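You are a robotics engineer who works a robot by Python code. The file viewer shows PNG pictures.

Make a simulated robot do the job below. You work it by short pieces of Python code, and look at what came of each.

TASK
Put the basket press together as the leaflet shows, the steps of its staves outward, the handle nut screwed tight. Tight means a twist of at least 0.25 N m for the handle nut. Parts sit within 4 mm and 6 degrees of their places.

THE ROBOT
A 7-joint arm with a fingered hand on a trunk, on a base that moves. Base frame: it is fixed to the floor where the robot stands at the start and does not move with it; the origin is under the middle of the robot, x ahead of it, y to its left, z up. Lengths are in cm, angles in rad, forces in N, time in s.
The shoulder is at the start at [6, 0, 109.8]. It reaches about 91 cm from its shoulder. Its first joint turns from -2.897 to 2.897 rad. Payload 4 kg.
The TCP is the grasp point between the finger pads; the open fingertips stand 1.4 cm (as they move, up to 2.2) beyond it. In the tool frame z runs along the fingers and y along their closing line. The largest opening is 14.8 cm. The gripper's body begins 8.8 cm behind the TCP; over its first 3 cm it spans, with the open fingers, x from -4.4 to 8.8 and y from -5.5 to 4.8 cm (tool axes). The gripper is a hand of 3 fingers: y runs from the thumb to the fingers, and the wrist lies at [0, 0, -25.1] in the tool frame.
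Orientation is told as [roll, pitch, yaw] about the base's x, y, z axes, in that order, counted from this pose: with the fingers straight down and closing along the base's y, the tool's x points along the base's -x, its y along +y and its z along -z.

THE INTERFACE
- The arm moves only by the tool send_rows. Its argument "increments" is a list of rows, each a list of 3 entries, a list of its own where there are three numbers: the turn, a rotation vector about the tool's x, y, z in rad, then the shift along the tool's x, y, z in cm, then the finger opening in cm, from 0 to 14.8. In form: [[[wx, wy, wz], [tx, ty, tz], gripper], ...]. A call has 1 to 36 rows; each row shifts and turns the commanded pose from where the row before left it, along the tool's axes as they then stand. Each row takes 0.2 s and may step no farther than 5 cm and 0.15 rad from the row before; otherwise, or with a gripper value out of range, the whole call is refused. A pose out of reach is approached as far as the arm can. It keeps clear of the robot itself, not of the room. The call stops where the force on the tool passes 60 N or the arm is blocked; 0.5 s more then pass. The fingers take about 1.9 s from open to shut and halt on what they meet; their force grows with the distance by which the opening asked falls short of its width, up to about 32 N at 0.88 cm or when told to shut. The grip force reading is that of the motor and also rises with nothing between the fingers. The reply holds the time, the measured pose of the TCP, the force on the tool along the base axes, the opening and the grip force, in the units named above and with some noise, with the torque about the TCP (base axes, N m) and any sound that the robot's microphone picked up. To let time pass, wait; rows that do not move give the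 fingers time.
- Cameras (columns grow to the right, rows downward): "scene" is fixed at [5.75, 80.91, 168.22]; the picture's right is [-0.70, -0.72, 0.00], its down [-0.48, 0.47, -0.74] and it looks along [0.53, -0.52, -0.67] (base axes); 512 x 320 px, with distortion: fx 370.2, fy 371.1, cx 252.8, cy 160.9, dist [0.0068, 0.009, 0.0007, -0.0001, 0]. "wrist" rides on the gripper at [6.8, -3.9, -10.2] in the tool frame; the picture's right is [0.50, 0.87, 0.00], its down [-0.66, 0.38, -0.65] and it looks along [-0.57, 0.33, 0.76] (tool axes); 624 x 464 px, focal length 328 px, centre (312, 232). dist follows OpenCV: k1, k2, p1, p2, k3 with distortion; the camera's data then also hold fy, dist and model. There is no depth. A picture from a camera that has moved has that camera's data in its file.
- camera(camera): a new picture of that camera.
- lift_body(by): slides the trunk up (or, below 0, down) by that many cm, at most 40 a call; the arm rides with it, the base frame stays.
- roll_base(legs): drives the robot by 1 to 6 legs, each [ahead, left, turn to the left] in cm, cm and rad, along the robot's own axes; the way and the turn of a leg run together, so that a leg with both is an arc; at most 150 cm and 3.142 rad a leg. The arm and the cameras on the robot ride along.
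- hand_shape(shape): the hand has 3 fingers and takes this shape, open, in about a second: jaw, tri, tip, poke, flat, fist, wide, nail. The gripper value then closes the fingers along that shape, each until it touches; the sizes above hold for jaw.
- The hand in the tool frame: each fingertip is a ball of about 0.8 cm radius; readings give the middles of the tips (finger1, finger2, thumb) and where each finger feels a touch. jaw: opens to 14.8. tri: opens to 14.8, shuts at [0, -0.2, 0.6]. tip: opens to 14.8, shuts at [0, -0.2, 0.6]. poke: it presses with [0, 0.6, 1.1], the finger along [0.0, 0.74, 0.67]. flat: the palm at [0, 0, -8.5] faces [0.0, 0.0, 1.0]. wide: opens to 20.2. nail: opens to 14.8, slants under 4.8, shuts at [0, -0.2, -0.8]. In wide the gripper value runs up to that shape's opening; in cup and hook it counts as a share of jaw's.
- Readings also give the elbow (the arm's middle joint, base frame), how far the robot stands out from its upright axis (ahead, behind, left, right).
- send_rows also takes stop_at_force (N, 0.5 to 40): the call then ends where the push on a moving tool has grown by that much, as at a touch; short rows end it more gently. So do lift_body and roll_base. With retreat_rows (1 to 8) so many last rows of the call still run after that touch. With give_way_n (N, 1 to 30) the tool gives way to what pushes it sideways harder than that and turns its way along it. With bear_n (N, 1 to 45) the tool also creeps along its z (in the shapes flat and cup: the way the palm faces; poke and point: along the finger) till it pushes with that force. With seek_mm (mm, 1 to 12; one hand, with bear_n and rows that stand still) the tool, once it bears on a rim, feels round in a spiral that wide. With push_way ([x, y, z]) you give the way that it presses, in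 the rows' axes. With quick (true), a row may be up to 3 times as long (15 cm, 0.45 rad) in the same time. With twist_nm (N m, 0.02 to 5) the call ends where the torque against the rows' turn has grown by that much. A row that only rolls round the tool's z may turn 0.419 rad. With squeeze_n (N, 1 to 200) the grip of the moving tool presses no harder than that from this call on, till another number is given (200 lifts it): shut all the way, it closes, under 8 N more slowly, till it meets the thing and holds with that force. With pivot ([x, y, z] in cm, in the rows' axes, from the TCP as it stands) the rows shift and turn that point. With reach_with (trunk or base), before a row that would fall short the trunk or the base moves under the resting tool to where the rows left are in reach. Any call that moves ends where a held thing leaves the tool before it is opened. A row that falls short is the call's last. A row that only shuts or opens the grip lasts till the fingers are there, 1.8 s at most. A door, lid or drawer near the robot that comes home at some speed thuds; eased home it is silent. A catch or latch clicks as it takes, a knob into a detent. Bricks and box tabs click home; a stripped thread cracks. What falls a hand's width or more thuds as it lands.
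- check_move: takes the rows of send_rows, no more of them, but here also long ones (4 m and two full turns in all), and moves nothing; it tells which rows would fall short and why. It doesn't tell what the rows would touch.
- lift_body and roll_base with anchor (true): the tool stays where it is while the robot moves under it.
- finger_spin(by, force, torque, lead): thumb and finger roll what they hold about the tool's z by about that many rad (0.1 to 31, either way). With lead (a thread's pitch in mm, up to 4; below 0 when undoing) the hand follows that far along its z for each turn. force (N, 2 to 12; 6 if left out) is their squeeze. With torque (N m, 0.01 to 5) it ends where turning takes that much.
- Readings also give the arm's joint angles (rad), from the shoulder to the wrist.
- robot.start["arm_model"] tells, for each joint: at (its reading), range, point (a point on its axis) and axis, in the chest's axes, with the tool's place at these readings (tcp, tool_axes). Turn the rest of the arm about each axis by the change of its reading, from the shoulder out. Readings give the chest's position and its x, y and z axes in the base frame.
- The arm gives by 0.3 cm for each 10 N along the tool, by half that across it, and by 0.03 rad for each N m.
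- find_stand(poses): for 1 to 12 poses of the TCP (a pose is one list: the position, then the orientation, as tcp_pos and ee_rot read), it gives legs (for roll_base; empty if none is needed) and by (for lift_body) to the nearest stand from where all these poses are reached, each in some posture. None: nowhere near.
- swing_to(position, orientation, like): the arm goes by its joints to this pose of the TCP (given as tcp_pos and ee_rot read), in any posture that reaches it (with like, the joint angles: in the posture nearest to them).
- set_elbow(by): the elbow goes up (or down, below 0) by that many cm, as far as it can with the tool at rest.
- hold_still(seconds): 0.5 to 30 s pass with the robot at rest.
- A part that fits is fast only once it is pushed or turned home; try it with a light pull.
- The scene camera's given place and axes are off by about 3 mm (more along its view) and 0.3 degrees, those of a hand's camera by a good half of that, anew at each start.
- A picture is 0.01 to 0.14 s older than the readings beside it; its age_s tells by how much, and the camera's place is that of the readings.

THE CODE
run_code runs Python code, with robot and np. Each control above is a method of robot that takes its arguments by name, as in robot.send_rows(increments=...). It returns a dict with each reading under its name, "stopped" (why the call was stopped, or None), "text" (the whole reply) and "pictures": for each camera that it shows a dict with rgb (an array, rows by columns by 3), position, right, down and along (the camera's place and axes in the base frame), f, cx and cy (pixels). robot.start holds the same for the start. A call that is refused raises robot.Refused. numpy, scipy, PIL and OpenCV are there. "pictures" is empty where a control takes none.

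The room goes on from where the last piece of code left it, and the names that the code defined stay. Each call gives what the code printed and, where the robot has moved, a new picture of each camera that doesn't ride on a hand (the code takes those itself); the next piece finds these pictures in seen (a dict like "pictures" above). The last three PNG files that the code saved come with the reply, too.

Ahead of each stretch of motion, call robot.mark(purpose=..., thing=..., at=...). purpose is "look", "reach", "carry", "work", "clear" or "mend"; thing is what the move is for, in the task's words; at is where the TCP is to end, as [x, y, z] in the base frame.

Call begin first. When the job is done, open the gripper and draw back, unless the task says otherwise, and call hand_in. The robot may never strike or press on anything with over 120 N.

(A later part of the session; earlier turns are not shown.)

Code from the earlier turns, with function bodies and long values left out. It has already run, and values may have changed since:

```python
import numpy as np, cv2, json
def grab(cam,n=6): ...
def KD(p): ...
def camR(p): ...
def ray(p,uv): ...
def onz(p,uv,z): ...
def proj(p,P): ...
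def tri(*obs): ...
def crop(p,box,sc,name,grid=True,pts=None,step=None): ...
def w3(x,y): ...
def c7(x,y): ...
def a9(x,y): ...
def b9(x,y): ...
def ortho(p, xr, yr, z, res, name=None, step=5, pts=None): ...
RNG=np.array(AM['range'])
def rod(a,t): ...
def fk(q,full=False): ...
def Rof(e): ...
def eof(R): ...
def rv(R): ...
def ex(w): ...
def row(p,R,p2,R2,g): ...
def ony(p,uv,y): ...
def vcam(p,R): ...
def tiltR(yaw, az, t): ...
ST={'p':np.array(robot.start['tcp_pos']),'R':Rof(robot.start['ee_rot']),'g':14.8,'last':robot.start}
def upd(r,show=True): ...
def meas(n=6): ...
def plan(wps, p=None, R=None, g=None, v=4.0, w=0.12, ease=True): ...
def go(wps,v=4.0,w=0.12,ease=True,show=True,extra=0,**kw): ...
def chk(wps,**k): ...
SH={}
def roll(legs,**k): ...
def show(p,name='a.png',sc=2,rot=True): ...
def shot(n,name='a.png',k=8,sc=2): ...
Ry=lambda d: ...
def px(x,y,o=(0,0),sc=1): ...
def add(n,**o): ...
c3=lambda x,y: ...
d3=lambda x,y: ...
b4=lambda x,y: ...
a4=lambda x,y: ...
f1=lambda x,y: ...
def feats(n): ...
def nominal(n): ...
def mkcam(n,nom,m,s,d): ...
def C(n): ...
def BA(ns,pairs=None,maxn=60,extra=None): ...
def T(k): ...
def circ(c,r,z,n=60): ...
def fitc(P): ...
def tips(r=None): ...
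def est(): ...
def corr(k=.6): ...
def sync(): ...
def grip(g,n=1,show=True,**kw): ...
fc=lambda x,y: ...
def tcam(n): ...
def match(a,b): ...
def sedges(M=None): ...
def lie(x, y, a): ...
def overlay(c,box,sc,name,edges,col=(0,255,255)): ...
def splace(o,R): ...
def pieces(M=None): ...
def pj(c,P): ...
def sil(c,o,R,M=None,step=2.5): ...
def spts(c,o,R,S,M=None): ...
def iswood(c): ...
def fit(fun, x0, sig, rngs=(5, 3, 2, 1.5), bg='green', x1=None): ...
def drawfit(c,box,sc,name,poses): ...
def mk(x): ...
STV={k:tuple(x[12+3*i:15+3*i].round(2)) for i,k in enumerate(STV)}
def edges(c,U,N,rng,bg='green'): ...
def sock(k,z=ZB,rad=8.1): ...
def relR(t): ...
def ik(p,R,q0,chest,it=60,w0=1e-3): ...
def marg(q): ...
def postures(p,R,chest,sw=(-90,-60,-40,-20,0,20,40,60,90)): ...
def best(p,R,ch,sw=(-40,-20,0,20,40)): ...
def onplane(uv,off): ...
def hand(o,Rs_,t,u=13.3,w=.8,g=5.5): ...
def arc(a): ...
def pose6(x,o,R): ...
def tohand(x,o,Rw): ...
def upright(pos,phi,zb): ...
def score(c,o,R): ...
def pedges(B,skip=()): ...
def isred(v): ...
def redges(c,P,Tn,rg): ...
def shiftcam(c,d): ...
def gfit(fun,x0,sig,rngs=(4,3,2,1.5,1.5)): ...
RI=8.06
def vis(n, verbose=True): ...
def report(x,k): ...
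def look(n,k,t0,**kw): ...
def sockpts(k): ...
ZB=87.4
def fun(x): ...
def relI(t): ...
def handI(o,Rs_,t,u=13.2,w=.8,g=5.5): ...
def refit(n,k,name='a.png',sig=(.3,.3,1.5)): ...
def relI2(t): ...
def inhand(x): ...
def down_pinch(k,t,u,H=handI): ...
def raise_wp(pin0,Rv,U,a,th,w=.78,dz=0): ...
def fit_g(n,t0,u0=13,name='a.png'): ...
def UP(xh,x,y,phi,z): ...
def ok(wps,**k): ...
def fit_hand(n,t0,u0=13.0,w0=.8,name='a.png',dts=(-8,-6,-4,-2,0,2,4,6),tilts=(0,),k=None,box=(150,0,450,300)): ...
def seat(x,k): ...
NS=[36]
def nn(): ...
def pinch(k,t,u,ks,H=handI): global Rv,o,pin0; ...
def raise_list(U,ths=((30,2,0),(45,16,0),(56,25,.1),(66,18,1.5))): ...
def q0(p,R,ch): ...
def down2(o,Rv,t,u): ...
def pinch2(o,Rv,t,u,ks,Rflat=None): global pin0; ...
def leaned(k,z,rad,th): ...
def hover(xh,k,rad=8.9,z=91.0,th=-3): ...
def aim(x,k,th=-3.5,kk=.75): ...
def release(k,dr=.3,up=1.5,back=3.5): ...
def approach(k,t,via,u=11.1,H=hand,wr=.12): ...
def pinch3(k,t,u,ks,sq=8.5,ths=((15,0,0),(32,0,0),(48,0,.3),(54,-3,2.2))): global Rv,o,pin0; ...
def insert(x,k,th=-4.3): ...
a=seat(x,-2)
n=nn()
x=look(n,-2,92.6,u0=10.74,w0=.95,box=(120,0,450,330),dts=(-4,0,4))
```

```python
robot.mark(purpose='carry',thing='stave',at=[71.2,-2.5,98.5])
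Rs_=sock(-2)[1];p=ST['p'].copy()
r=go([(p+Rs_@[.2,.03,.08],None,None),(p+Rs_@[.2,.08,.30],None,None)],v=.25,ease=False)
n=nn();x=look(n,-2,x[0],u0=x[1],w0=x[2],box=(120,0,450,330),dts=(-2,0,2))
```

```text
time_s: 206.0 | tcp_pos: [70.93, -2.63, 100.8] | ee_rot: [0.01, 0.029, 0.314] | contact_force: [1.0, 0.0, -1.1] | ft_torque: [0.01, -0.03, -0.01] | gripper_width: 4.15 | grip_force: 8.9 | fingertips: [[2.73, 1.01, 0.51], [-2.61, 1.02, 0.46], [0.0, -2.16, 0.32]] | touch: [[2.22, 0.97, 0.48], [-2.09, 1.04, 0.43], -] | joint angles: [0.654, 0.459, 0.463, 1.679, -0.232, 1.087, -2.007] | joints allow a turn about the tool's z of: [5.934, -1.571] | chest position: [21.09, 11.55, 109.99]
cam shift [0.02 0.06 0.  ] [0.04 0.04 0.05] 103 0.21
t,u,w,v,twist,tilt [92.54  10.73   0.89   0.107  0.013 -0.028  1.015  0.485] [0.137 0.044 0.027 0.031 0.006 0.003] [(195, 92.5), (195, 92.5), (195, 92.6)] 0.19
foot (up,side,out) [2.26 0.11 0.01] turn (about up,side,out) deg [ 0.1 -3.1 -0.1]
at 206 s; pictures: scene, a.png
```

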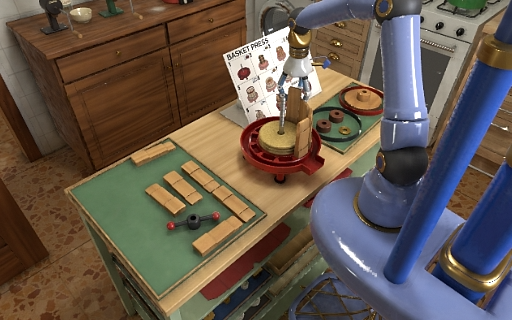

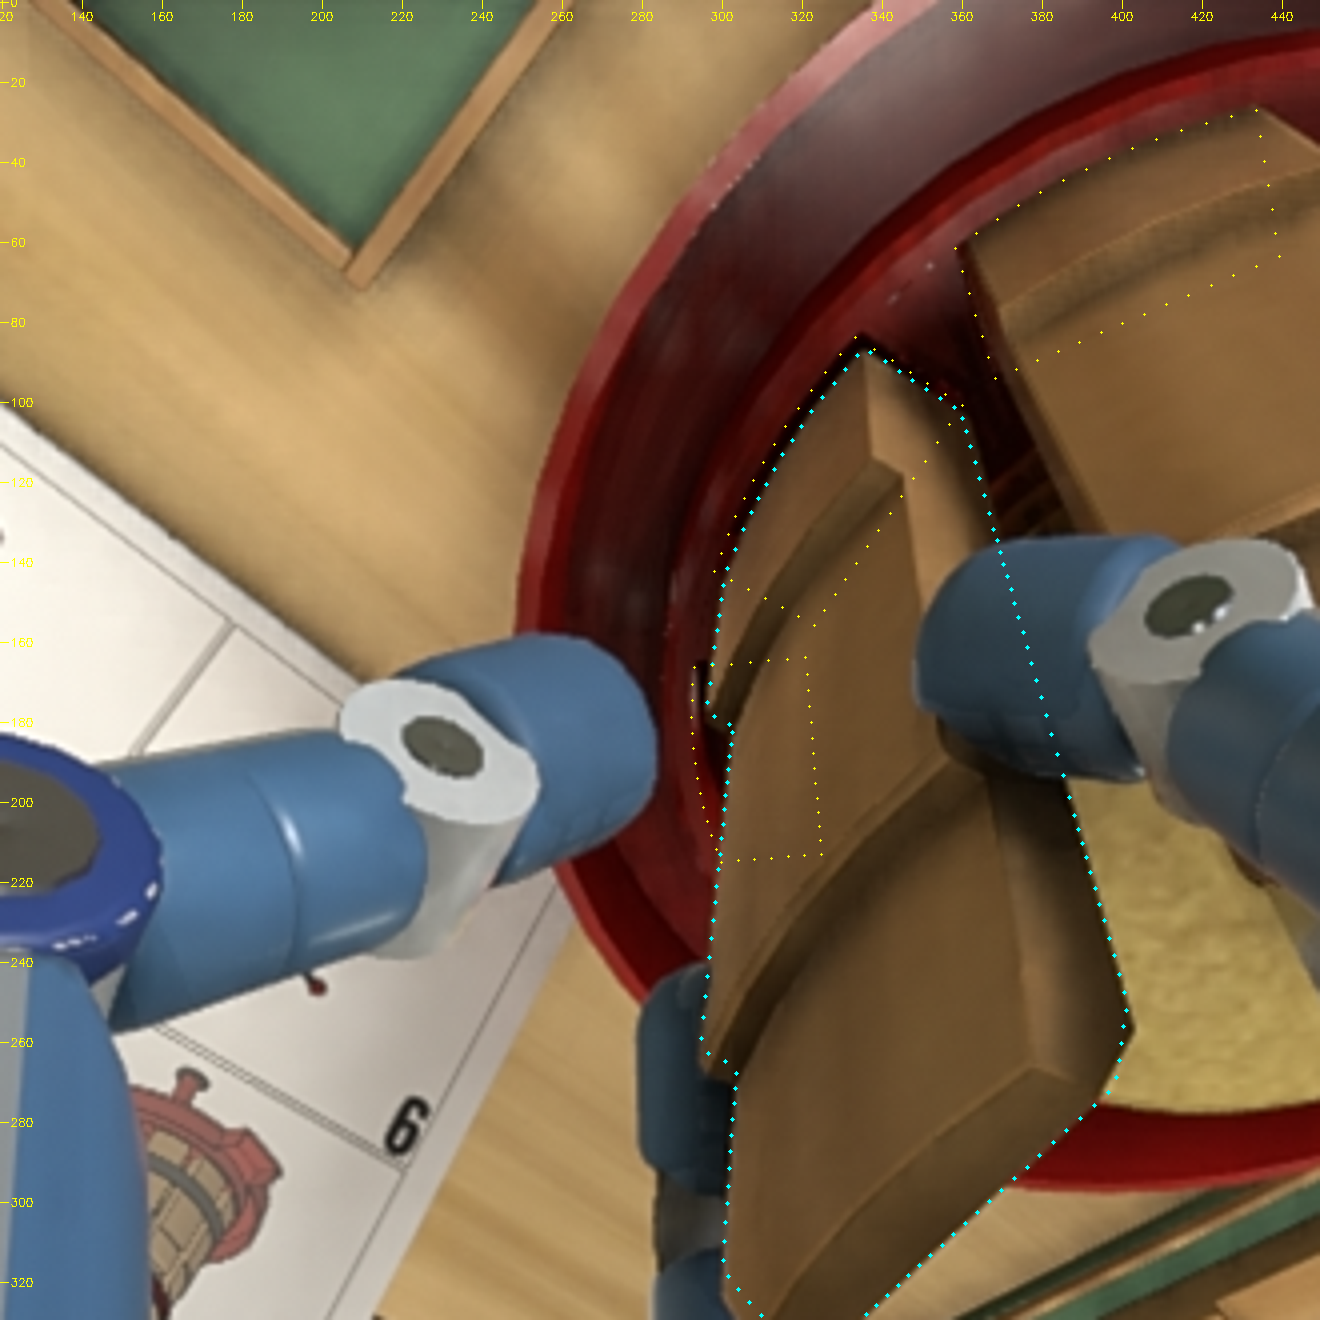

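```python
p=ST['p'].copy()
r=go([(p+Rs_@[-.5,-.07,0],None,None),(p+Rs_@[-1.4,-.08,0.05],None,None),(p+Rs_@[-2.4,-.08,.1],None,None)],v=.45,stop_at_force=4);print(r['stopped']);a=seat(x,-2)
```

```text
time_s: 207.8 | tcp_pos: [71.14, -2.69, 98.59] | ee_rot: [0.01, 0.03, 0.315] | contact_force: [-0.7, -0.6, 3.3] | ft_torque: [0.03, 0.05, 0.04] | gripper_width: 4.15 | grip_force: 8.6 | fingertips: [[2.73, 1.01, 0.51], [-2.61, 1.02, 0.46], [0.0, -2.16, 0.32]] | touch: [[2.34, 1.03, 0.41], [-2.08, 1.0, 0.39], -] | joint angles: [0.644, 0.492, 0.452, 1.705, -0.25, 1.031, -1.993] | joints allow a turn about the tool's z of: [5.934, -1.571] | chest position: [21.06, 11.56, 110.0]
None
foot by readings [-0.04 -0.01  0.06]
at 208 s; pictures: scene
```

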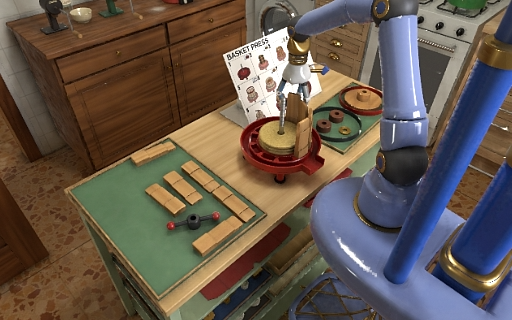

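```python
release(-2,dr=.6);print(ST['last']['text'][:420])
ch=np.array(ST['last']['chest position']);print(RNG.T)
def st(k,t,u=11.1): o,Rv=lie(*STV[k]);return hand(o,Rv,t,u=u)
for k in 'EG':
  for t in (34,28):
    b=best(*st(k,t),ch);print(k,t,b and (round(b[0],2),b[1],b[2].round(2)))
for tp in (72,80,90):
  xh=np.array([tp,10.8,.9,.1,0,0,1,.5])
  for ks in (-1,0):
    b=best(*tohand(xh,*leaned(ks,ZB,8.1,-3.5)),ch);print(ks,tp,b and (round(b[0],2),b[1],b[2].round(2)))
n=nn();shot(n,'a.png',k=3);
```

```text
time_s: 209.7
tcp_pos: [71.4, -3.18, 103.4]
ee_rot: [0.011, 0.029, 0.314]
contact_force: [1.2, 0.3, 0.0]
ft_torque: [-0.01, -0.01, 0.01]
gripper_width: 5.78
grip_force: 0.1
shape: wide
fingertips: [[3.19, 1.8, 0.65], [-3.22, 1.81, 0.66], [-0.07, -3.6, 0.58]]
joint angles: [0.663, 0.442, 0.466, 1.616, -0.216, 1.164, -2.032]
elbow: [41.83, 2.19, 138.95]
joints allow a turn about the tool's z of: [5.411, -1.571]
trunk t
[[-2.86234 -1.46608 -2.56563  0.03491 -2.86234 -2.00713 -3.00197]
 [ 2.86234  2.05949  2.56563  2.56563  2.86234  2.00713  3.00197]]
E 34 (np.float64(0.44), -40, array([ 0.15,  0.95,  0.91,  2.02, -1.92,  0.89, -1.14]))
E 28 (np.float64(0.48), -40, array([ 0.15,  0.95,  0.91,  1.95, -1.72,  0.83, -1.33]))
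G 34 (np.float64(0.11), 0, array([-0.88,  0.52,  0.  ,  2.45, -2.04,  0.5 , -0.27]))
G 28 (np.float64(0.11), 0, array([-0.82,  0.5 ,  0.  ,  2.4 , -1.87,  0.36, -0.51]))
-1 72 (np.float64(0.34), -20, array([ 0.5 ,  0.88,  0.45,  1.1 , -0.17,  1.56, -2.61]))
0 72 (np.float64(0.12), 40, array([-0.27,  1.04, -0.82,  0.95,  0.57,  1.73,  2.78]))
-1 80 (np.float64(0.45), -40, array([ 0.75,  0.91,  0.92,  1.28, -0.54,  1.46, -2.37]))
0 80 (np.float64(0.19), 40, array([-0.37,  0.94, -0.89,  1.18,  0.6 ,  1.54,  2.71]))
-1 90 (np.float64(0.63), -40, array([ 0.84,  0.82,  1.01,  1.48, -0.67,  1.28, -2.25]))
0 90 (np.float64(0.28), 40, array([-0.5 ,  0.84, -0.98,  1.42,  0.68,  1.31,  2.62]))
at 210 s; pictures: scene, a.png
```

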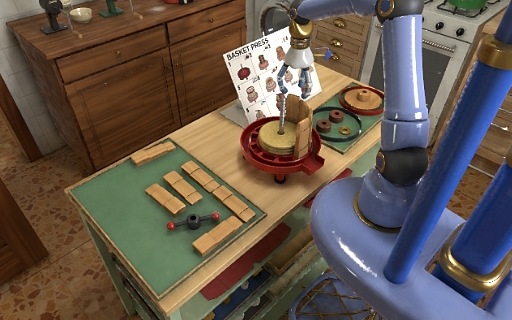

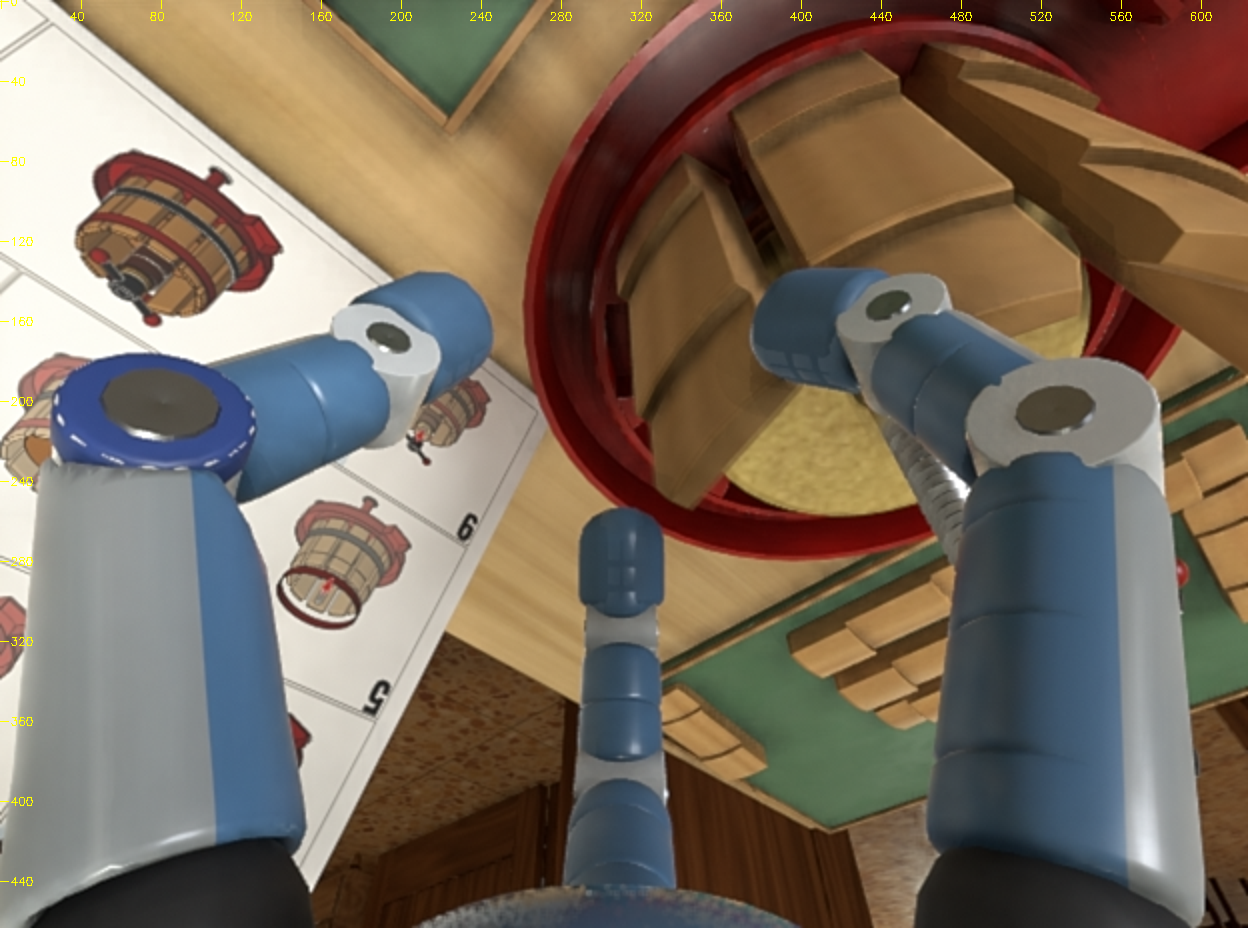

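```python
print(approach('E',34,[(73.5,-1,108.5),(76,12,108),(74,28,96)]))
```

```text
time_s: 213.5 | tcp_pos: [75.65, 34.18, 87.97] | ee_rot: [-0.599, 0.003, 1.585] | contact_force: [-0.7, 0.3, 0.1] | ft_torque: [-0.03, 0.02, -0.03] | gripper_width: 5.91 | grip_force: 0.0 | fingertips: [[3.35, 1.74, 0.57], [-3.24, 1.87, 0.57], [0.02, -3.67, 0.59]] | joint angles: [-0.281, 0.649, 0.363, 2.025, -1.7, 0.494, -1.07] | joints allow a turn about the tool's z of: [4.189, -1.92] | chest position: [21.09, 11.57, 110.01]
E [ 85.37  34.19 180.46] -> [ 85.38  34.19 180.49] [0.01 0.01 0.1 ] 256 0.18
True
at 213 s; pictures: scene, a.png
```

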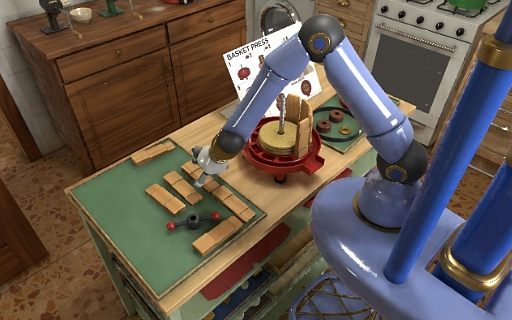

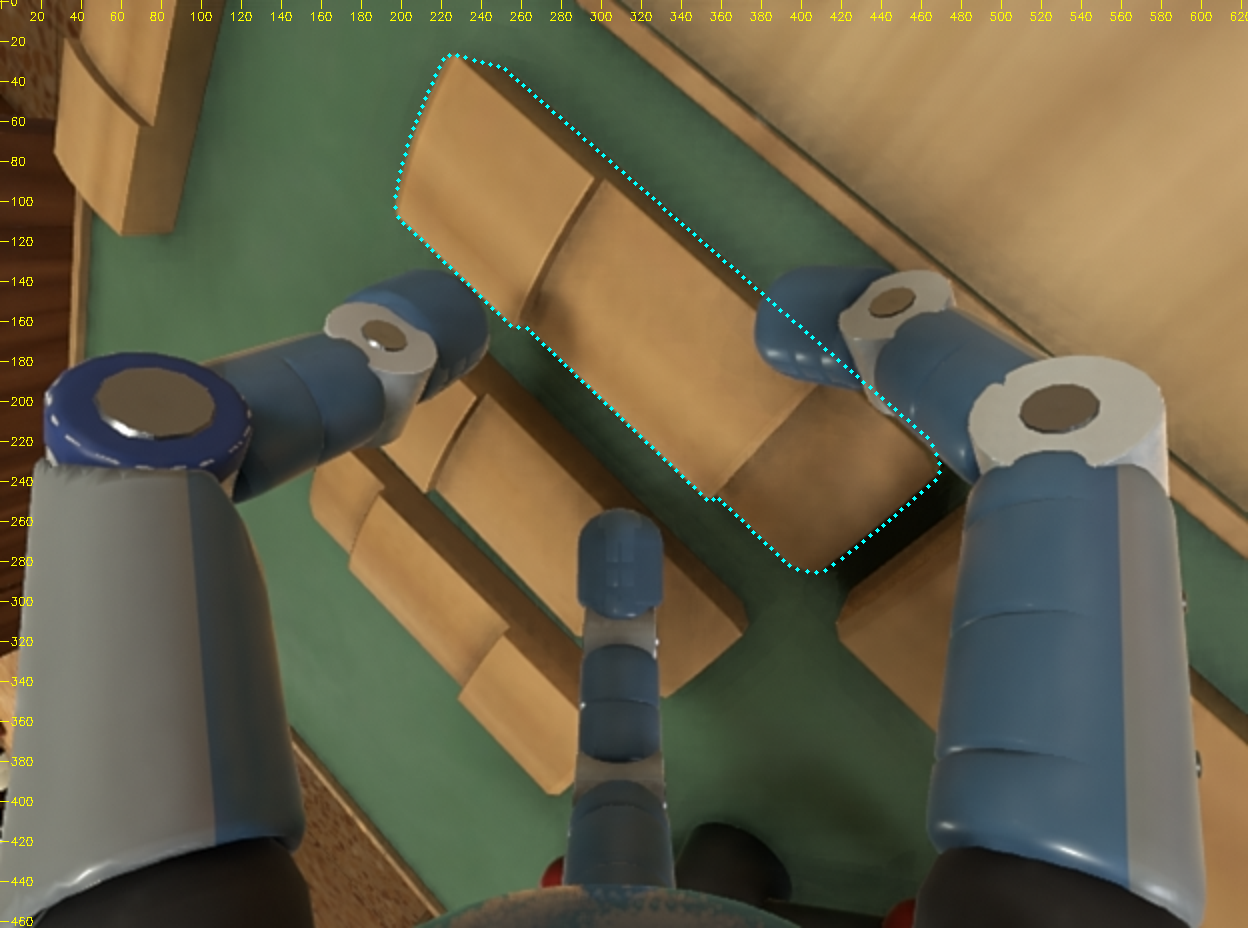

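```python
x=pinch3('E',34,11.1,-1,ths=((15,-2,0),(32,-8,0),(48,-15,.3),(56,-20,2.2)))
```

```text
time_s: 215.9 | tcp_pos: [75.64, 34.05, 85.15] | ee_rot: [-0.596, -0.001, 1.579] | contact_force: [0.0, 0.4, 3.9] | ft_torque: [-0.03, -0.03, -0.02] | gripper_width: 5.44 | grip_force: 0.0 | fingertips: [[2.97, 1.67, 0.59], [-3.01, 1.75, 0.57], [0.04, -3.51, 0.64]] | touch: [[2.69, 2.04, 1.49], [-2.66, 1.93, 1.43], -] | joint angles: [-0.286, 0.719, 0.353, 2.019, -1.827, 0.51, -0.941] | joints allow a turn about the tool's z of: [4.712, -3.316] | chest position: [21.07, 11.56, 110.01] | stopped in row 8: the force on the tool changed by as much as was asked; the commanded pose now lies on the row's line, as far along as the tool got
STOPPED stopped in row 8: the force on the tool changed by as much as was asked; the commanded pose now lies on the row's line, as far along as the tool got
tips in stave frame [[10.8, 3.03, 0.73], [10.87, -2.95, 0.71], [6.48, 0.1, 3.6]]
time_s: 217.0 | tcp_pos: [75.55, 34.01, 84.91] | ee_rot: [-0.594, -0.003, 1.579] | contact_force: [0.0, -0.3, -0.2] | mean force: [-1.17, -0.42, 3.82] | ft_torque: [-0.01, -0.01, -0.05] | gripper_width: 4.32 | grip_force: 8.6 | fingertips: [[2.69, 1.17, 0.51], [-2.75, 1.2, 0.57], [0.08, -2.22, 0.35]] | touch: [[2.12, 1.15, 0.54], [-2.25, 1.2, 0.45], -] | joint angles: [-0.286, 0.726, 0.353, 2.019, -1.836, 0.51, -0.934] | joints allow a turn about the tool's z of: [4.712, -3.316] | chest position: [21.09, 11.57, 110.0]
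touch [[2.12, 1.15, 0.54], [-2.25, 1.2, 0.45], None]
time_s: 218.9 | tcp_pos: [81.34, 34.07, 95.64] | ee_rot: [-0.24, -0.003, 1.574] | contact_force: [0.0, 0.1, -1.4] | ft_torque: [-0.01, 0.01, -0.02] | gripper_width: 4.28 | grip_force: 8.4 | fingertips: [[2.71, 1.12, 0.53], [-2.71, 1.07, 0.45], [0.04, -2.07, 0.35]] | touch: [[2.23, 1.12, 0.47], [-2.15, 1.03, 0.52], -] | joint angles: [0.017, 0.792, 0.724, 1.45, -0.764, 0.949, -2.232] | joints allow a turn about the tool's z of: [6.283, -0.873] | chest position: [21.09, 11.57, 110.01]
t,u,w,v,twist,tilt [68.231 10.883  0.867  0.021  0.003 -0.004  1.095  0.49 ] [0.189 0.02  0.037 0.023 0.008 0.003] [(258, 68.2), (199, 68.9), (190, 68.9), (190, 69.1), (105, 63.8)] 0.18
from vertical 35.6 foot [86.2 34.2 85.5]
at 221 s; pictures: scene, a.png
```

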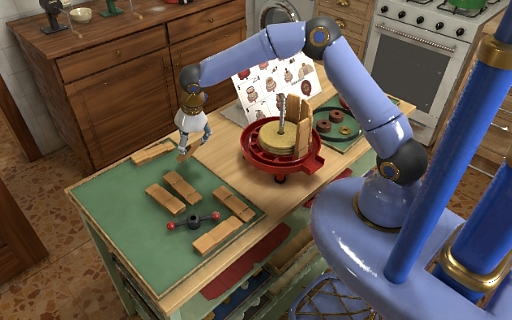

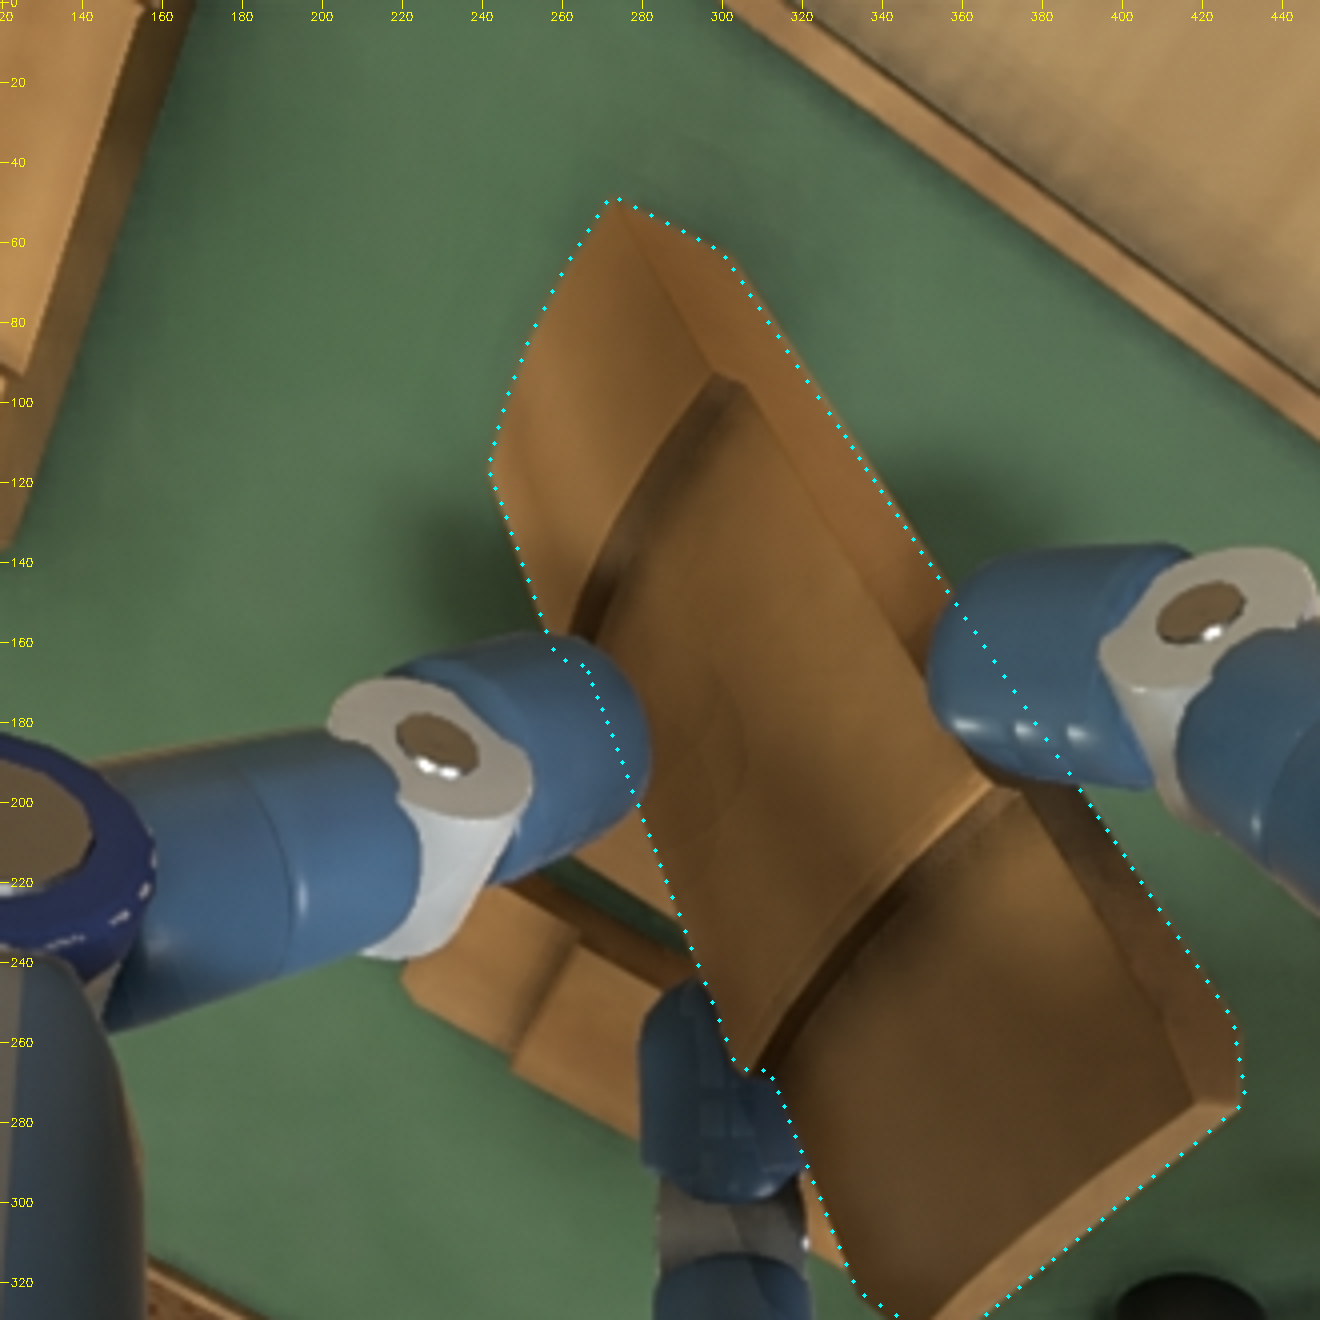

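```python
def lean_up(xh,px_,py_,phi,z,th):
    o_,R_=upright((px_,py_),phi,z);return (*tohand(xh,o_,R_@ex([0,np.radians(th),0])),None)
w=[lean_up(x,81,26,-16,91.5,16),lean_up(x,78,12,-30,93,3),(*tohand(x,*leaned(-1,91.8,8.5,-3)),None),(*tohand(x,*leaned(-1,89.9,8.1,-3.5)),None)]
for q in w: print(q[0].round(1))
if ok(w,v=3):
    go(w,v=3);n=nn();x=look(n,-1,x[0],u0=x[1],w0=x[2],box=(120,0,450,330),dts=(-3,0,3,6,9))
```

```text
[ 80.   26.3 102.6]
[ 79.3  11.3 104. ]
[ 76.8   0.8 102.6]
[ 76.6   1.  100.7]
time_s: 226.4 | tcp_pos: [76.62, 0.78, 100.46] | ee_rot: [0.449, 0.001, 0.929] | contact_force: [0.2, 0.5, -1.1] | ft_torque: [0.03, -0.01, -0.02] | gripper_width: 4.27 | grip_force: 8.4 | fingertips: [[2.71, 1.12, 0.53], [-2.82, 1.05, 0.46], [0.04, -2.07, 0.35]] | touch: [[2.23, 1.1, 0.48], [-2.18, 1.14, 0.54], -] | joint angles: [0.578, 0.974, 0.682, 0.951, -0.307, 1.744, -2.534] | joints allow a turn about the tool's z of: [6.109, -0.524] | chest position: [21.1, 11.56, 110.01]
cam shift [-0.01  0.02  0.04] [0.04 0.05 0.06] 47 0.16
t,u,w,v,twist,tilt [64.378 10.901  0.84   0.026  0.015 -0.008  1.085  0.495] [0.204 0.018 0.039 0.023 0.009 0.004] [(250, 64.4), (242, 64.6), (228, 64.9), (77, 78.0), (68, 74.0)] 0.27
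foot (up,side,out) [2.24 0.08 0.86] turn (about up,side,out) deg [-0.8  0.  -0.1]
at 227 s; pictures: scene, a.png
```

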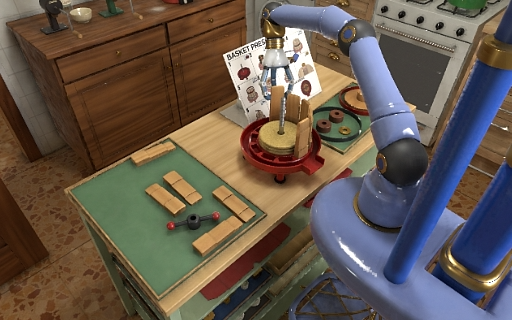

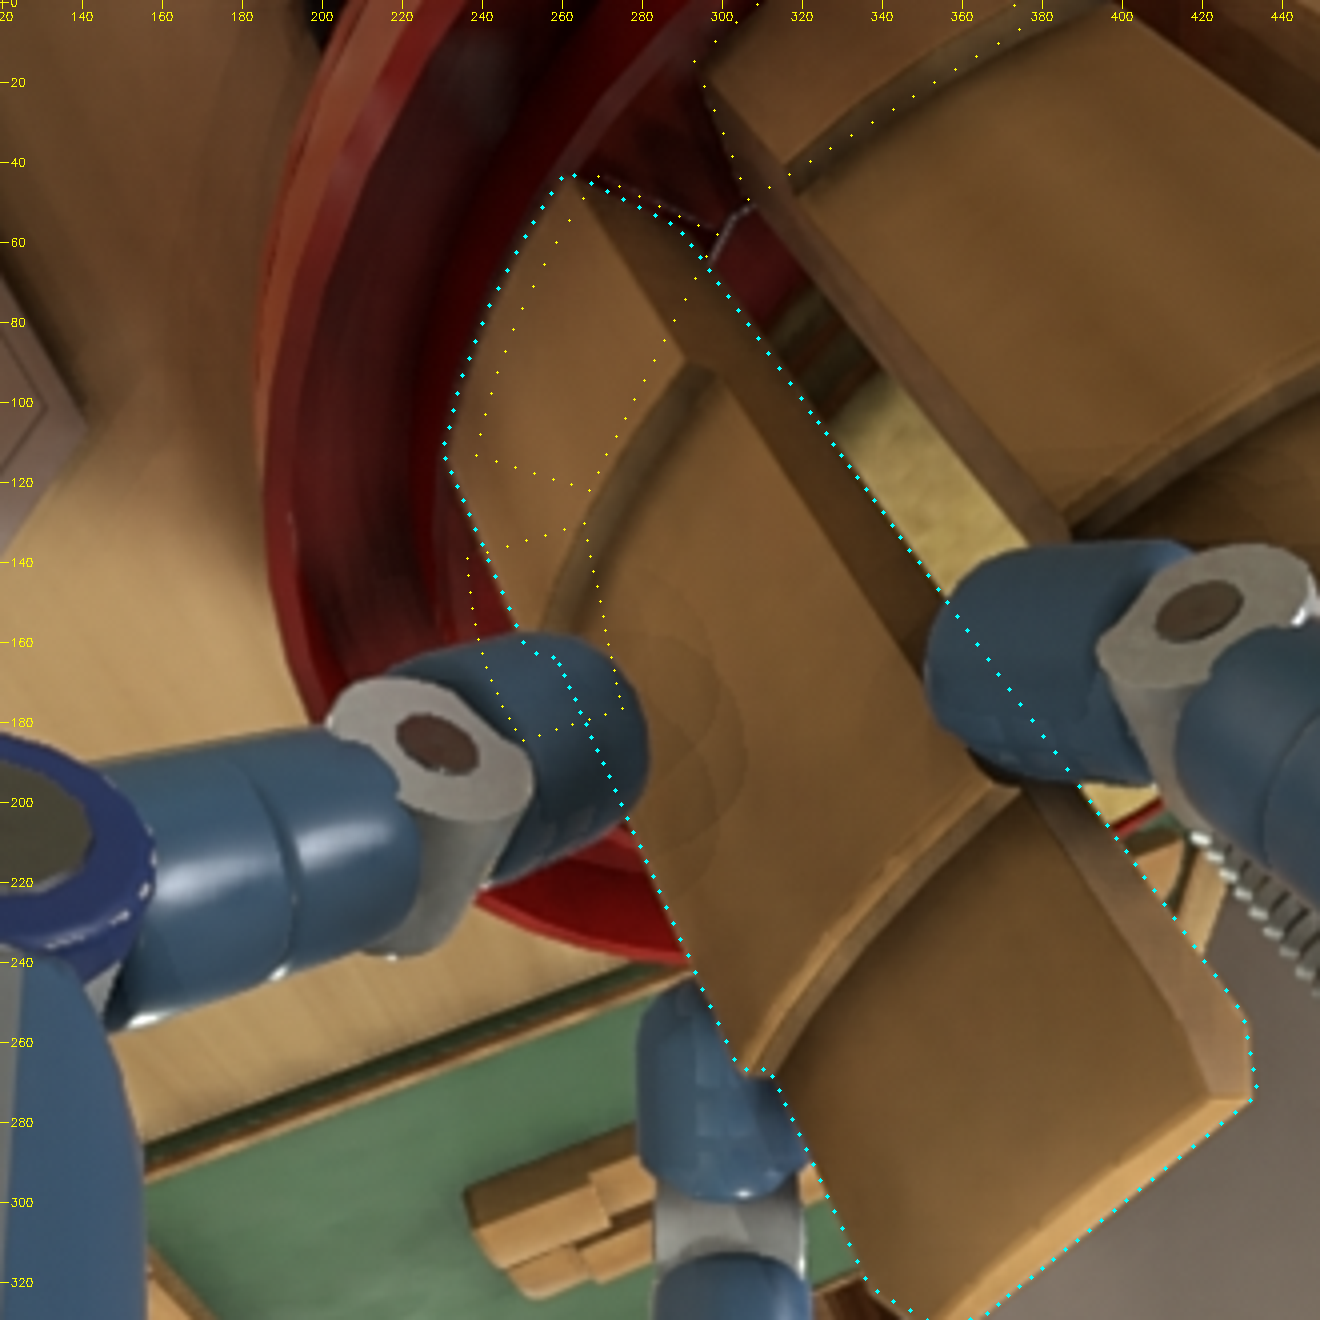

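```python
x2=aim(x,-1,th=-3.0)
go([(*tohand(x2,*leaned(-1,89.75,8.06,-3.0)),None)],v=.5,w=.04,ease=False)
n=nn();x=look(n,-1,x2[0],u0=x[1],w0=x[2],box=(120,0,450,330),dts=(-2,0,2))
```

```text
foot (up,side,out) [2.24 0.08 0.86] turn (about up,side,out) deg [-0.8  0.  -0.1]
time_s: 229.4 | tcp_pos: [76.37, 1.15, 100.35] | ee_rot: [0.517, -0.004, 0.948] | contact_force: [-0.1, -0.8, 0.1] | ft_torque: [-0.01, -0.01, 0.04] | gripper_width: 4.27 | grip_force: 8.2 | fingertips: [[2.71, 1.12, 0.53], [-2.82, 1.05, 0.46], [0.04, -2.07, 0.35]] | touch: [[2.22, 1.15, 0.52], [-2.21, 1.16, 0.57], -] | joint angles: [0.552, 1.031, 0.682, 0.857, -0.297, 1.834, -2.557] | joints allow a turn about the tool's z of: [6.109, -0.524] | chest position: [21.1, 11.54, 110.01]
cam shift [ 0.07 -0.    0.04] [0.04 0.05 0.07] 63 0.31
t,u,w,v,twist,tilt [63.798 10.899  0.834  0.028  0.013 -0.007  1.085  0.495] [0.202 0.017 0.038 0.022 0.009 0.004] [(240, 63.8), (240, 63.8), (240, 63.8)] 0.19
foot (up,side,out) [ 2.27 -0.09 -0.1 ] turn (about up,side,out) deg [ 0.4 -3.4  0.2]
at 230 s; pictures: scene, a.png
```

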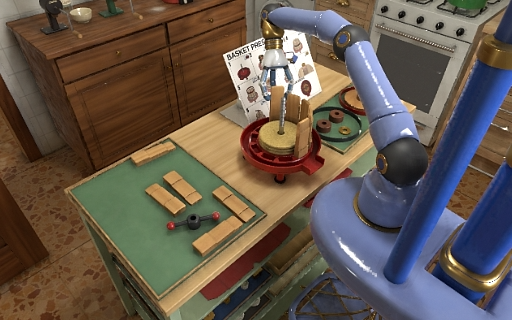

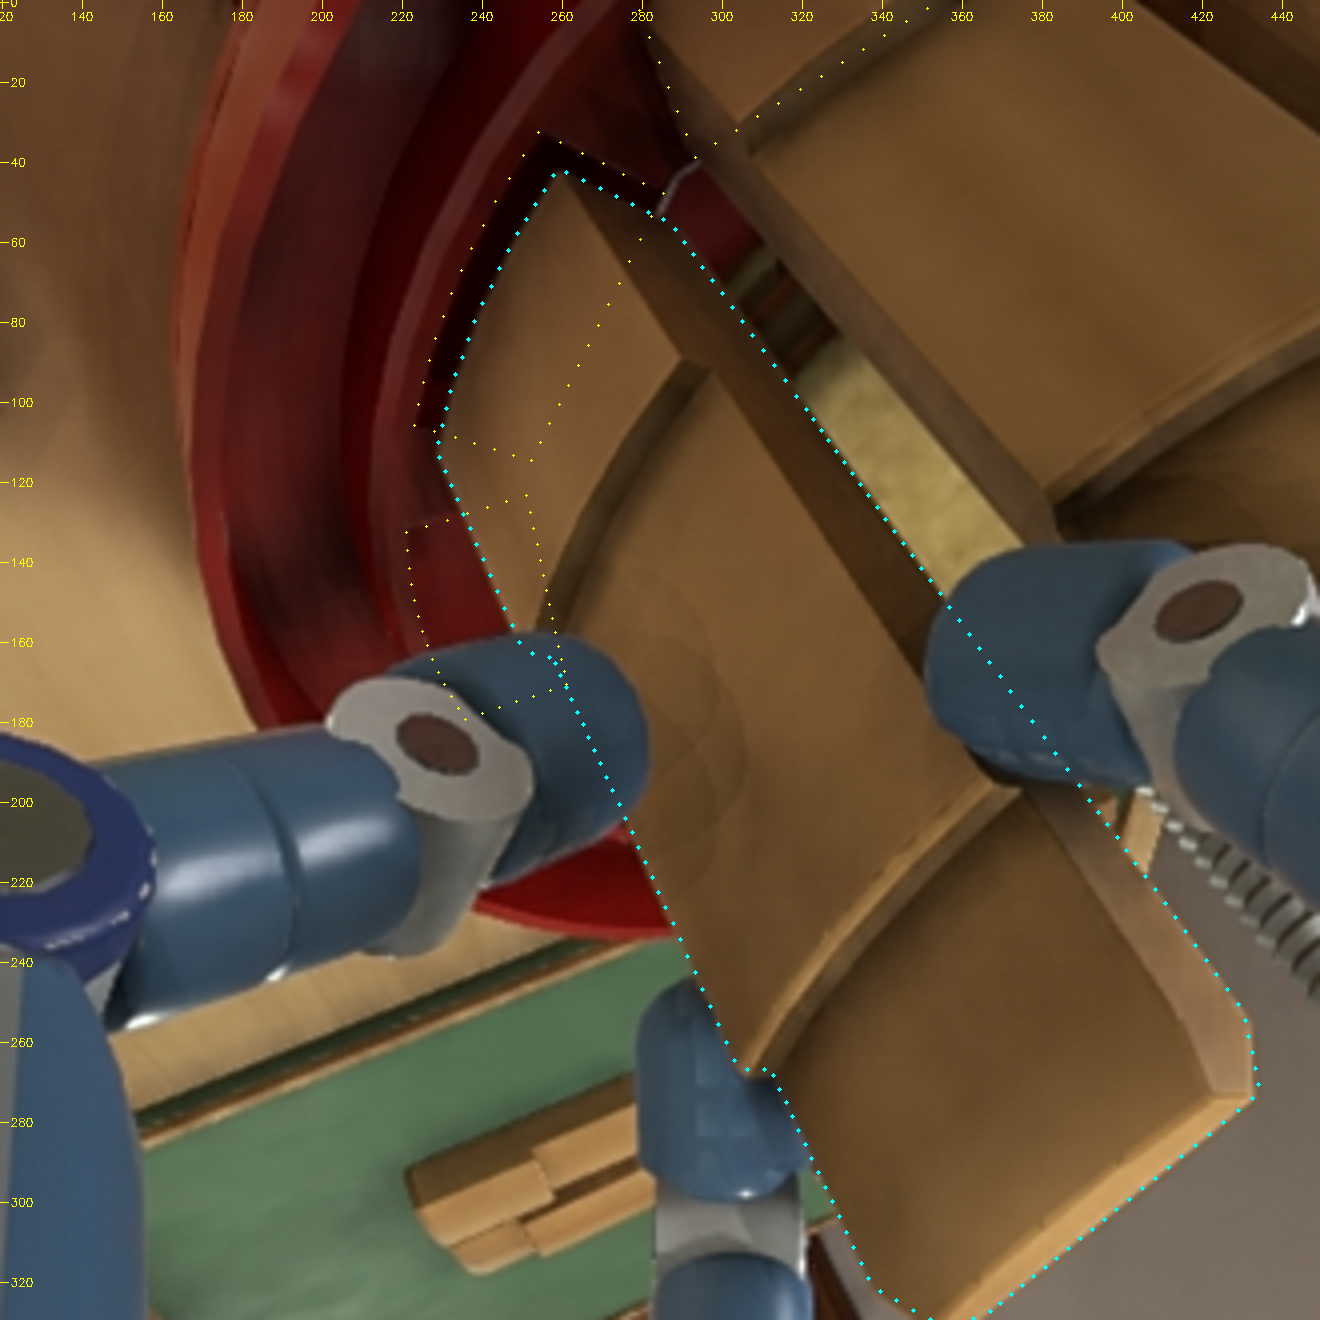

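```python
def ins2(x,k,gain=.85):
    a,b=report(x,k);Rs_=sock(k)[1];p=ST['p'].copy();s,o_=-gain*a[1],-gain*a[2]
    r=go([(p+Rs_@[min(0,2.15-a[0]),s,o_],None,None),(p+Rs_@[1.6-a[0],s,o_],None,None),(p+Rs_@[.8-a[0],s,o_+.03],None,None),(p+Rs_@[-.15-a[0],s,o_+.06],None,None)],v=.45,stop_at_force=4)
    return seat(x,k)
a=ins2(x,-1)
if a[0]<.3:
    release(-1,dr=.5);n=nn();shot(n,'a.png',k=3)
```

```text
foot (up,side,out) [ 2.27 -0.09 -0.1 ] turn (about up,side,out) deg [ 0.4 -3.4  0.2]
time_s: 234.0 | tcp_pos: [76.34, 1.02, 98.35] | ee_rot: [0.517, -0.004, 0.948] | contact_force: [-0.2, 0.0, 1.5] | ft_torque: [0.03, 0.0, -0.01] | gripper_width: 4.26 | grip_force: 8.8 | fingertips: [[2.71, 1.12, 0.53], [-2.74, 0.97, 0.44], [0.04, -2.07, 0.35]] | touch: [[2.26, 1.1, 0.38], [-2.23, 1.12, 0.52], -] | joint angles: [0.557, 1.054, 0.674, 0.885, -0.305, 1.787, -2.562] | joints allow a turn about the tool's z of: [6.109, -0.524] | chest position: [21.08, 11.56, 110.01] | stopped in row 7: the force on the tool changed by as much as was asked; the commanded pose now lies on the row's line, as far along as the tool got
STOPPED stopped in row 7: the force on the tool changed by as much as was asked; the commanded pose now lies on the row's line, as far along as the tool got
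foot by readings [ 0.18  0.06 -0.07]
at 237 s; pictures: scene, a.png
```

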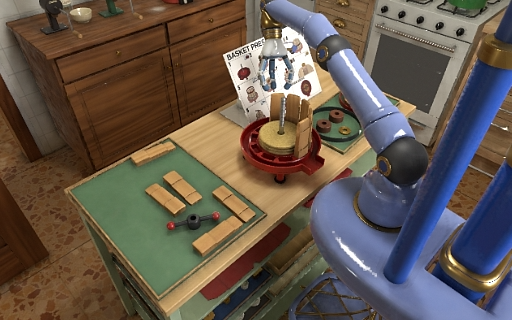

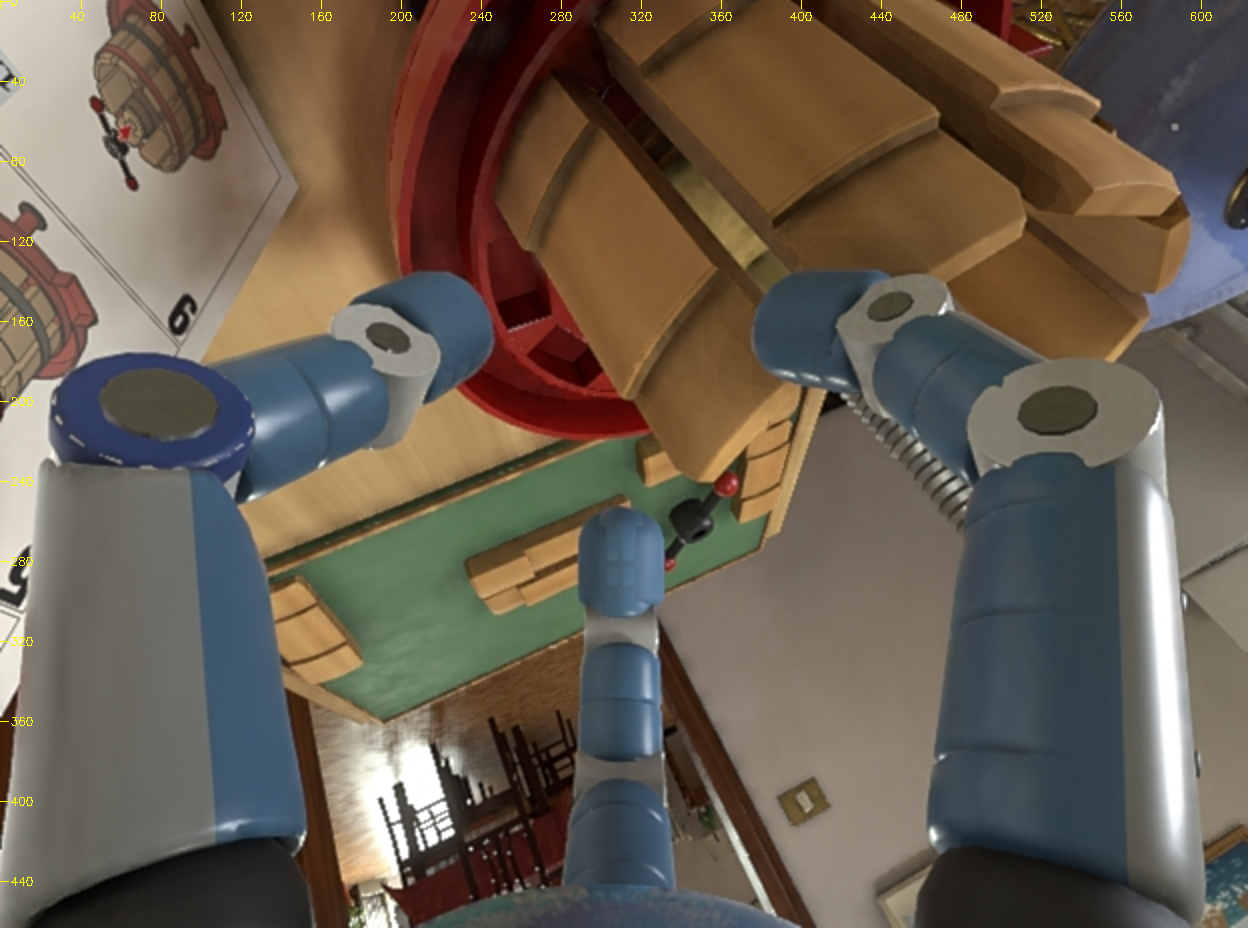

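```python
def bs(p,R,ch,sgn,sw=(-70,-55,-40,-20,0,20,40,55,70)):
    b=None
    for s,f,q in postures(p,R,ch,sw):
        if f or np.sign(q[4]+q[6])!=sgn: continue
        m=min(marg(q).min(),abs(q[5])-.25)
        if b is None or m-abs(s)/400>b[0]-abs(b[1])/400: b=(m,s,q)
    return '%5.2f/%3d'%b[:2] if b else '    -    '
ys=(-8,-3,3,11.5,20,28,36,44,52,60)
print(' '*14,*['%9g'%y for y in ys])
for sg in (-1,1):
  for k,t in (('G',34),('G',26),('D',34),('C',27),('C',34),('H',34)):
    print(sg,'pick',k,t,'  ',*[bs(*st(k,t),np.array([21.1,y,110.]),sg) for y in ys])
  for ks in (0,1,2,3,4):
   for tp in (68,80,90):
    if sg<0 and ks>0: continue
    xh=np.array([tp,10.8,.9,.1,0,0,1,.5])
    print(sg,'sock',ks,tp,'  ',*[bs(*tohand(xh,*leaned(ks,90,8.1,-3.5)),np.array([21.1,y,110.]),sg) for y in ys])
print(ST['last']['text'])
```

```text
-8        -3         3      11.5        20        28        36        44        52        60
-1 pick G 34     0.73/-40  0.55/-20  0.35/-20  0.11/  0 -0.08/  0 -0.19/  0 -0.22/-20 -0.14/-40  0.01/-40  0.22/-70
-1 pick G 26     0.78/-40  0.60/-40  0.41/-20  0.18/-20  0.00/  0 -0.10/  0 -0.13/-20 -0.06/-20  0.09/-40  0.28/-55
-1 pick D 34     0.81/-40  0.78/-40  0.83/-55  0.69/-40  0.52/-40  0.39/-40  0.31/-40  0.30/-40  0.36/-55  0.47/-70
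-1 pick C 27        -         -         -         -         -         -      0.24/-20  0.32/-20  0.34/  0  0.27/  0
-1 pick C 34        -         -         -         -         -         -         -         -         -         -    
-1 pick H 34     0.18/-55  0.19/-55  0.16/-55  0.09/-55     -         -         -         -         -         -    
-1 sock 0 68     0.08/  0  0.13/-20  0.08/-20  0.07/-40 -0.06/-55     -         -         -         -         -    
-1 sock 0 80     0.39/-40  0.40/-40  0.31/-40  0.27/-55  0.16/-70 -0.05/-70     -         -         -         -    
-1 sock 0 90     0.56/-40  0.49/-40  0.52/-55  0.36/-55  0.27/-70  0.06/-70     -         -         -         -    
1 pick G 34        -         -      0.07/ 55  0.11/ 55 -0.08/ 40 -0.19/ 20 -0.22/  0 -0.14/  0  0.01/  0  0.22/  0
1 pick G 26        -         -      0.03/ 55  0.18/ 55 -0.01/ 20 -0.10/ 20 -0.16/  0 -0.06/  0  0.07/  0  0.28/ 20
1 pick D 34        -         -         -      0.20/ 55  0.48/ 70  0.38/ 55  0.31/ 40  0.30/ 40  0.36/ 40  0.47/ 40
1 pick C 27        -         -         -         -         -         -      0.25/  0  0.34/  0  0.33/ 20  0.23/ 40
1 pick C 34        -         -         -         -         -         -         -         -         -         -    
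1 pick H 34     0.77/ 55  0.62/ 40  0.46/ 20  0.26/  0  0.17/  0  0.13/  0  0.17/  0  0.27/  0  0.43/  0  0.64/  0
1 sock 0 68    -0.14/ 70 -0.02/ 55  0.04/ 40  0.11/ 40  0.06/  0     -         -         -         -         -    
1 sock 0 80     0.07/ 70  0.17/ 70  0.24/ 55  0.32/ 55  0.39/ 40  0.33/ 20  0.22/  0     -         -         -    
1 sock 0 90     0.17/ 70  0.29/ 70  0.37/ 70  0.48/ 55  0.49/ 40  0.58/ 40  0.49/ 20     -         -         -    
1 sock 1 68     0.01/  0  0.17/ 20  0.27/ 20  0.37/ 20  0.41/  0  0.43/  0  0.41/  0  0.34/  0     -         -    
1 sock 1 80     0.35/ 40  0.43/ 40  0.48/ 40  0.56/ 20  0.65/ 20  0.62/  0  0.61/  0  0.54/  0  0.27/  0     -    
1 sock 1 90     0.49/ 55  0.57/ 40  0.67/ 40  0.66/ 20  0.81/ 20  0.79/ 20  0.77/  0  0.68/  0  0.48/  0     -    
1 sock 2 68     0.36/  0  0.47/  0  0.60/ 20  0.72/ 20  0.83/ 20  0.83/  0  0.87/  0  0.84/  0  0.84/  0  0.87/  0
1 sock 2 80     0.61/ 20  0.69/ 20  0.76/ 20  0.85/ 20  0.85/  0  0.83/  0  0.82/  0  0.83/  0  0.88/  0  0.78/  0
1 sock 2 90     0.79/ 20  0.84/ 20  0.88/ 20  0.80/  0  0.78/  0  0.78/  0  0.87/-20  0.86/  0  0.81/  0  0.66/  0
1 sock 3 68     0.79/ 20  0.79/  0  0.68/  0  0.51/  0  0.41/  0  0.38/  0  0.41/  0  0.50/-20  0.65/-40  0.75/-40
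1 sock 3 80     0.86/  0  0.78/  0  0.65/  0  0.52/  0  0.46/  0  0.47/  0  0.53/  0  0.66/-20  0.84/-40  0.87/-40
1 sock 3 90     0.80/  0  0.74/  0  0.63/  0  0.54/  0  0.51/  0  0.55/  0  0.65/  0  0.78/-20  0.84/-20  0.85/  0
1 sock 4 68     0.46/  0  0.34/  0  0.21/  0  0.09/-20  0.04/-20  0.08/-20  0.18/ 20  0.35/ 40  0.56/ 40  0.82/ 55
1 sock 4 80     0.51/  0  0.40/  0  0.30/  0  0.21/-20  0.19/-20  0.25/-20  0.37/  0  0.54/ 40  0.77/ 55  0.74/ 55
1 sock 4 90     0.56/  0  0.47/  0  0.38/  0  0.32/  0  0.33/  0  0.40/  0  0.53/  0  0.72/ 40  0.66/ 55  0.59/ 55
time_s: 236.6
tcp_pos: [78.2, -0.24, 102.91]
ee_rot: [0.509, 0.001, 0.945]
contact_force: [-0.5, 0.0, 0.1]
ft_torque: [0.0, 0.01, 0.0]
gripper_width: 5.8
grip_force: 0.0
shape: wide
fingertips: [[3.17, 1.95, 0.62], [-3.22, 1.76, 0.62], [0.03, -3.61, 0.55]]
joint angles: [0.377, 1.1, 0.311, 0.522, -0.066, 2.011, -2.698]
elbow: [56.71, 0.84, 122.02]
joints allow a turn about the tool's z of: [5.76, -0.349]
trunk travel left (down, up): [-53.4, 5.6]
robot x, y, heading: [21.03, 11.84, -0.005]
stands out: [72.8, 30.4, 32.6, 28.5]
chest position: [21.03, 11.48, 109.97]
chest axes: [[1.0, -0.0035, 0.0], [0.0035, 1.0, 0.0002], [0.0, -0.0002, 1.0]]
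at 237 s; pictures: none, as the robot has not moved
```

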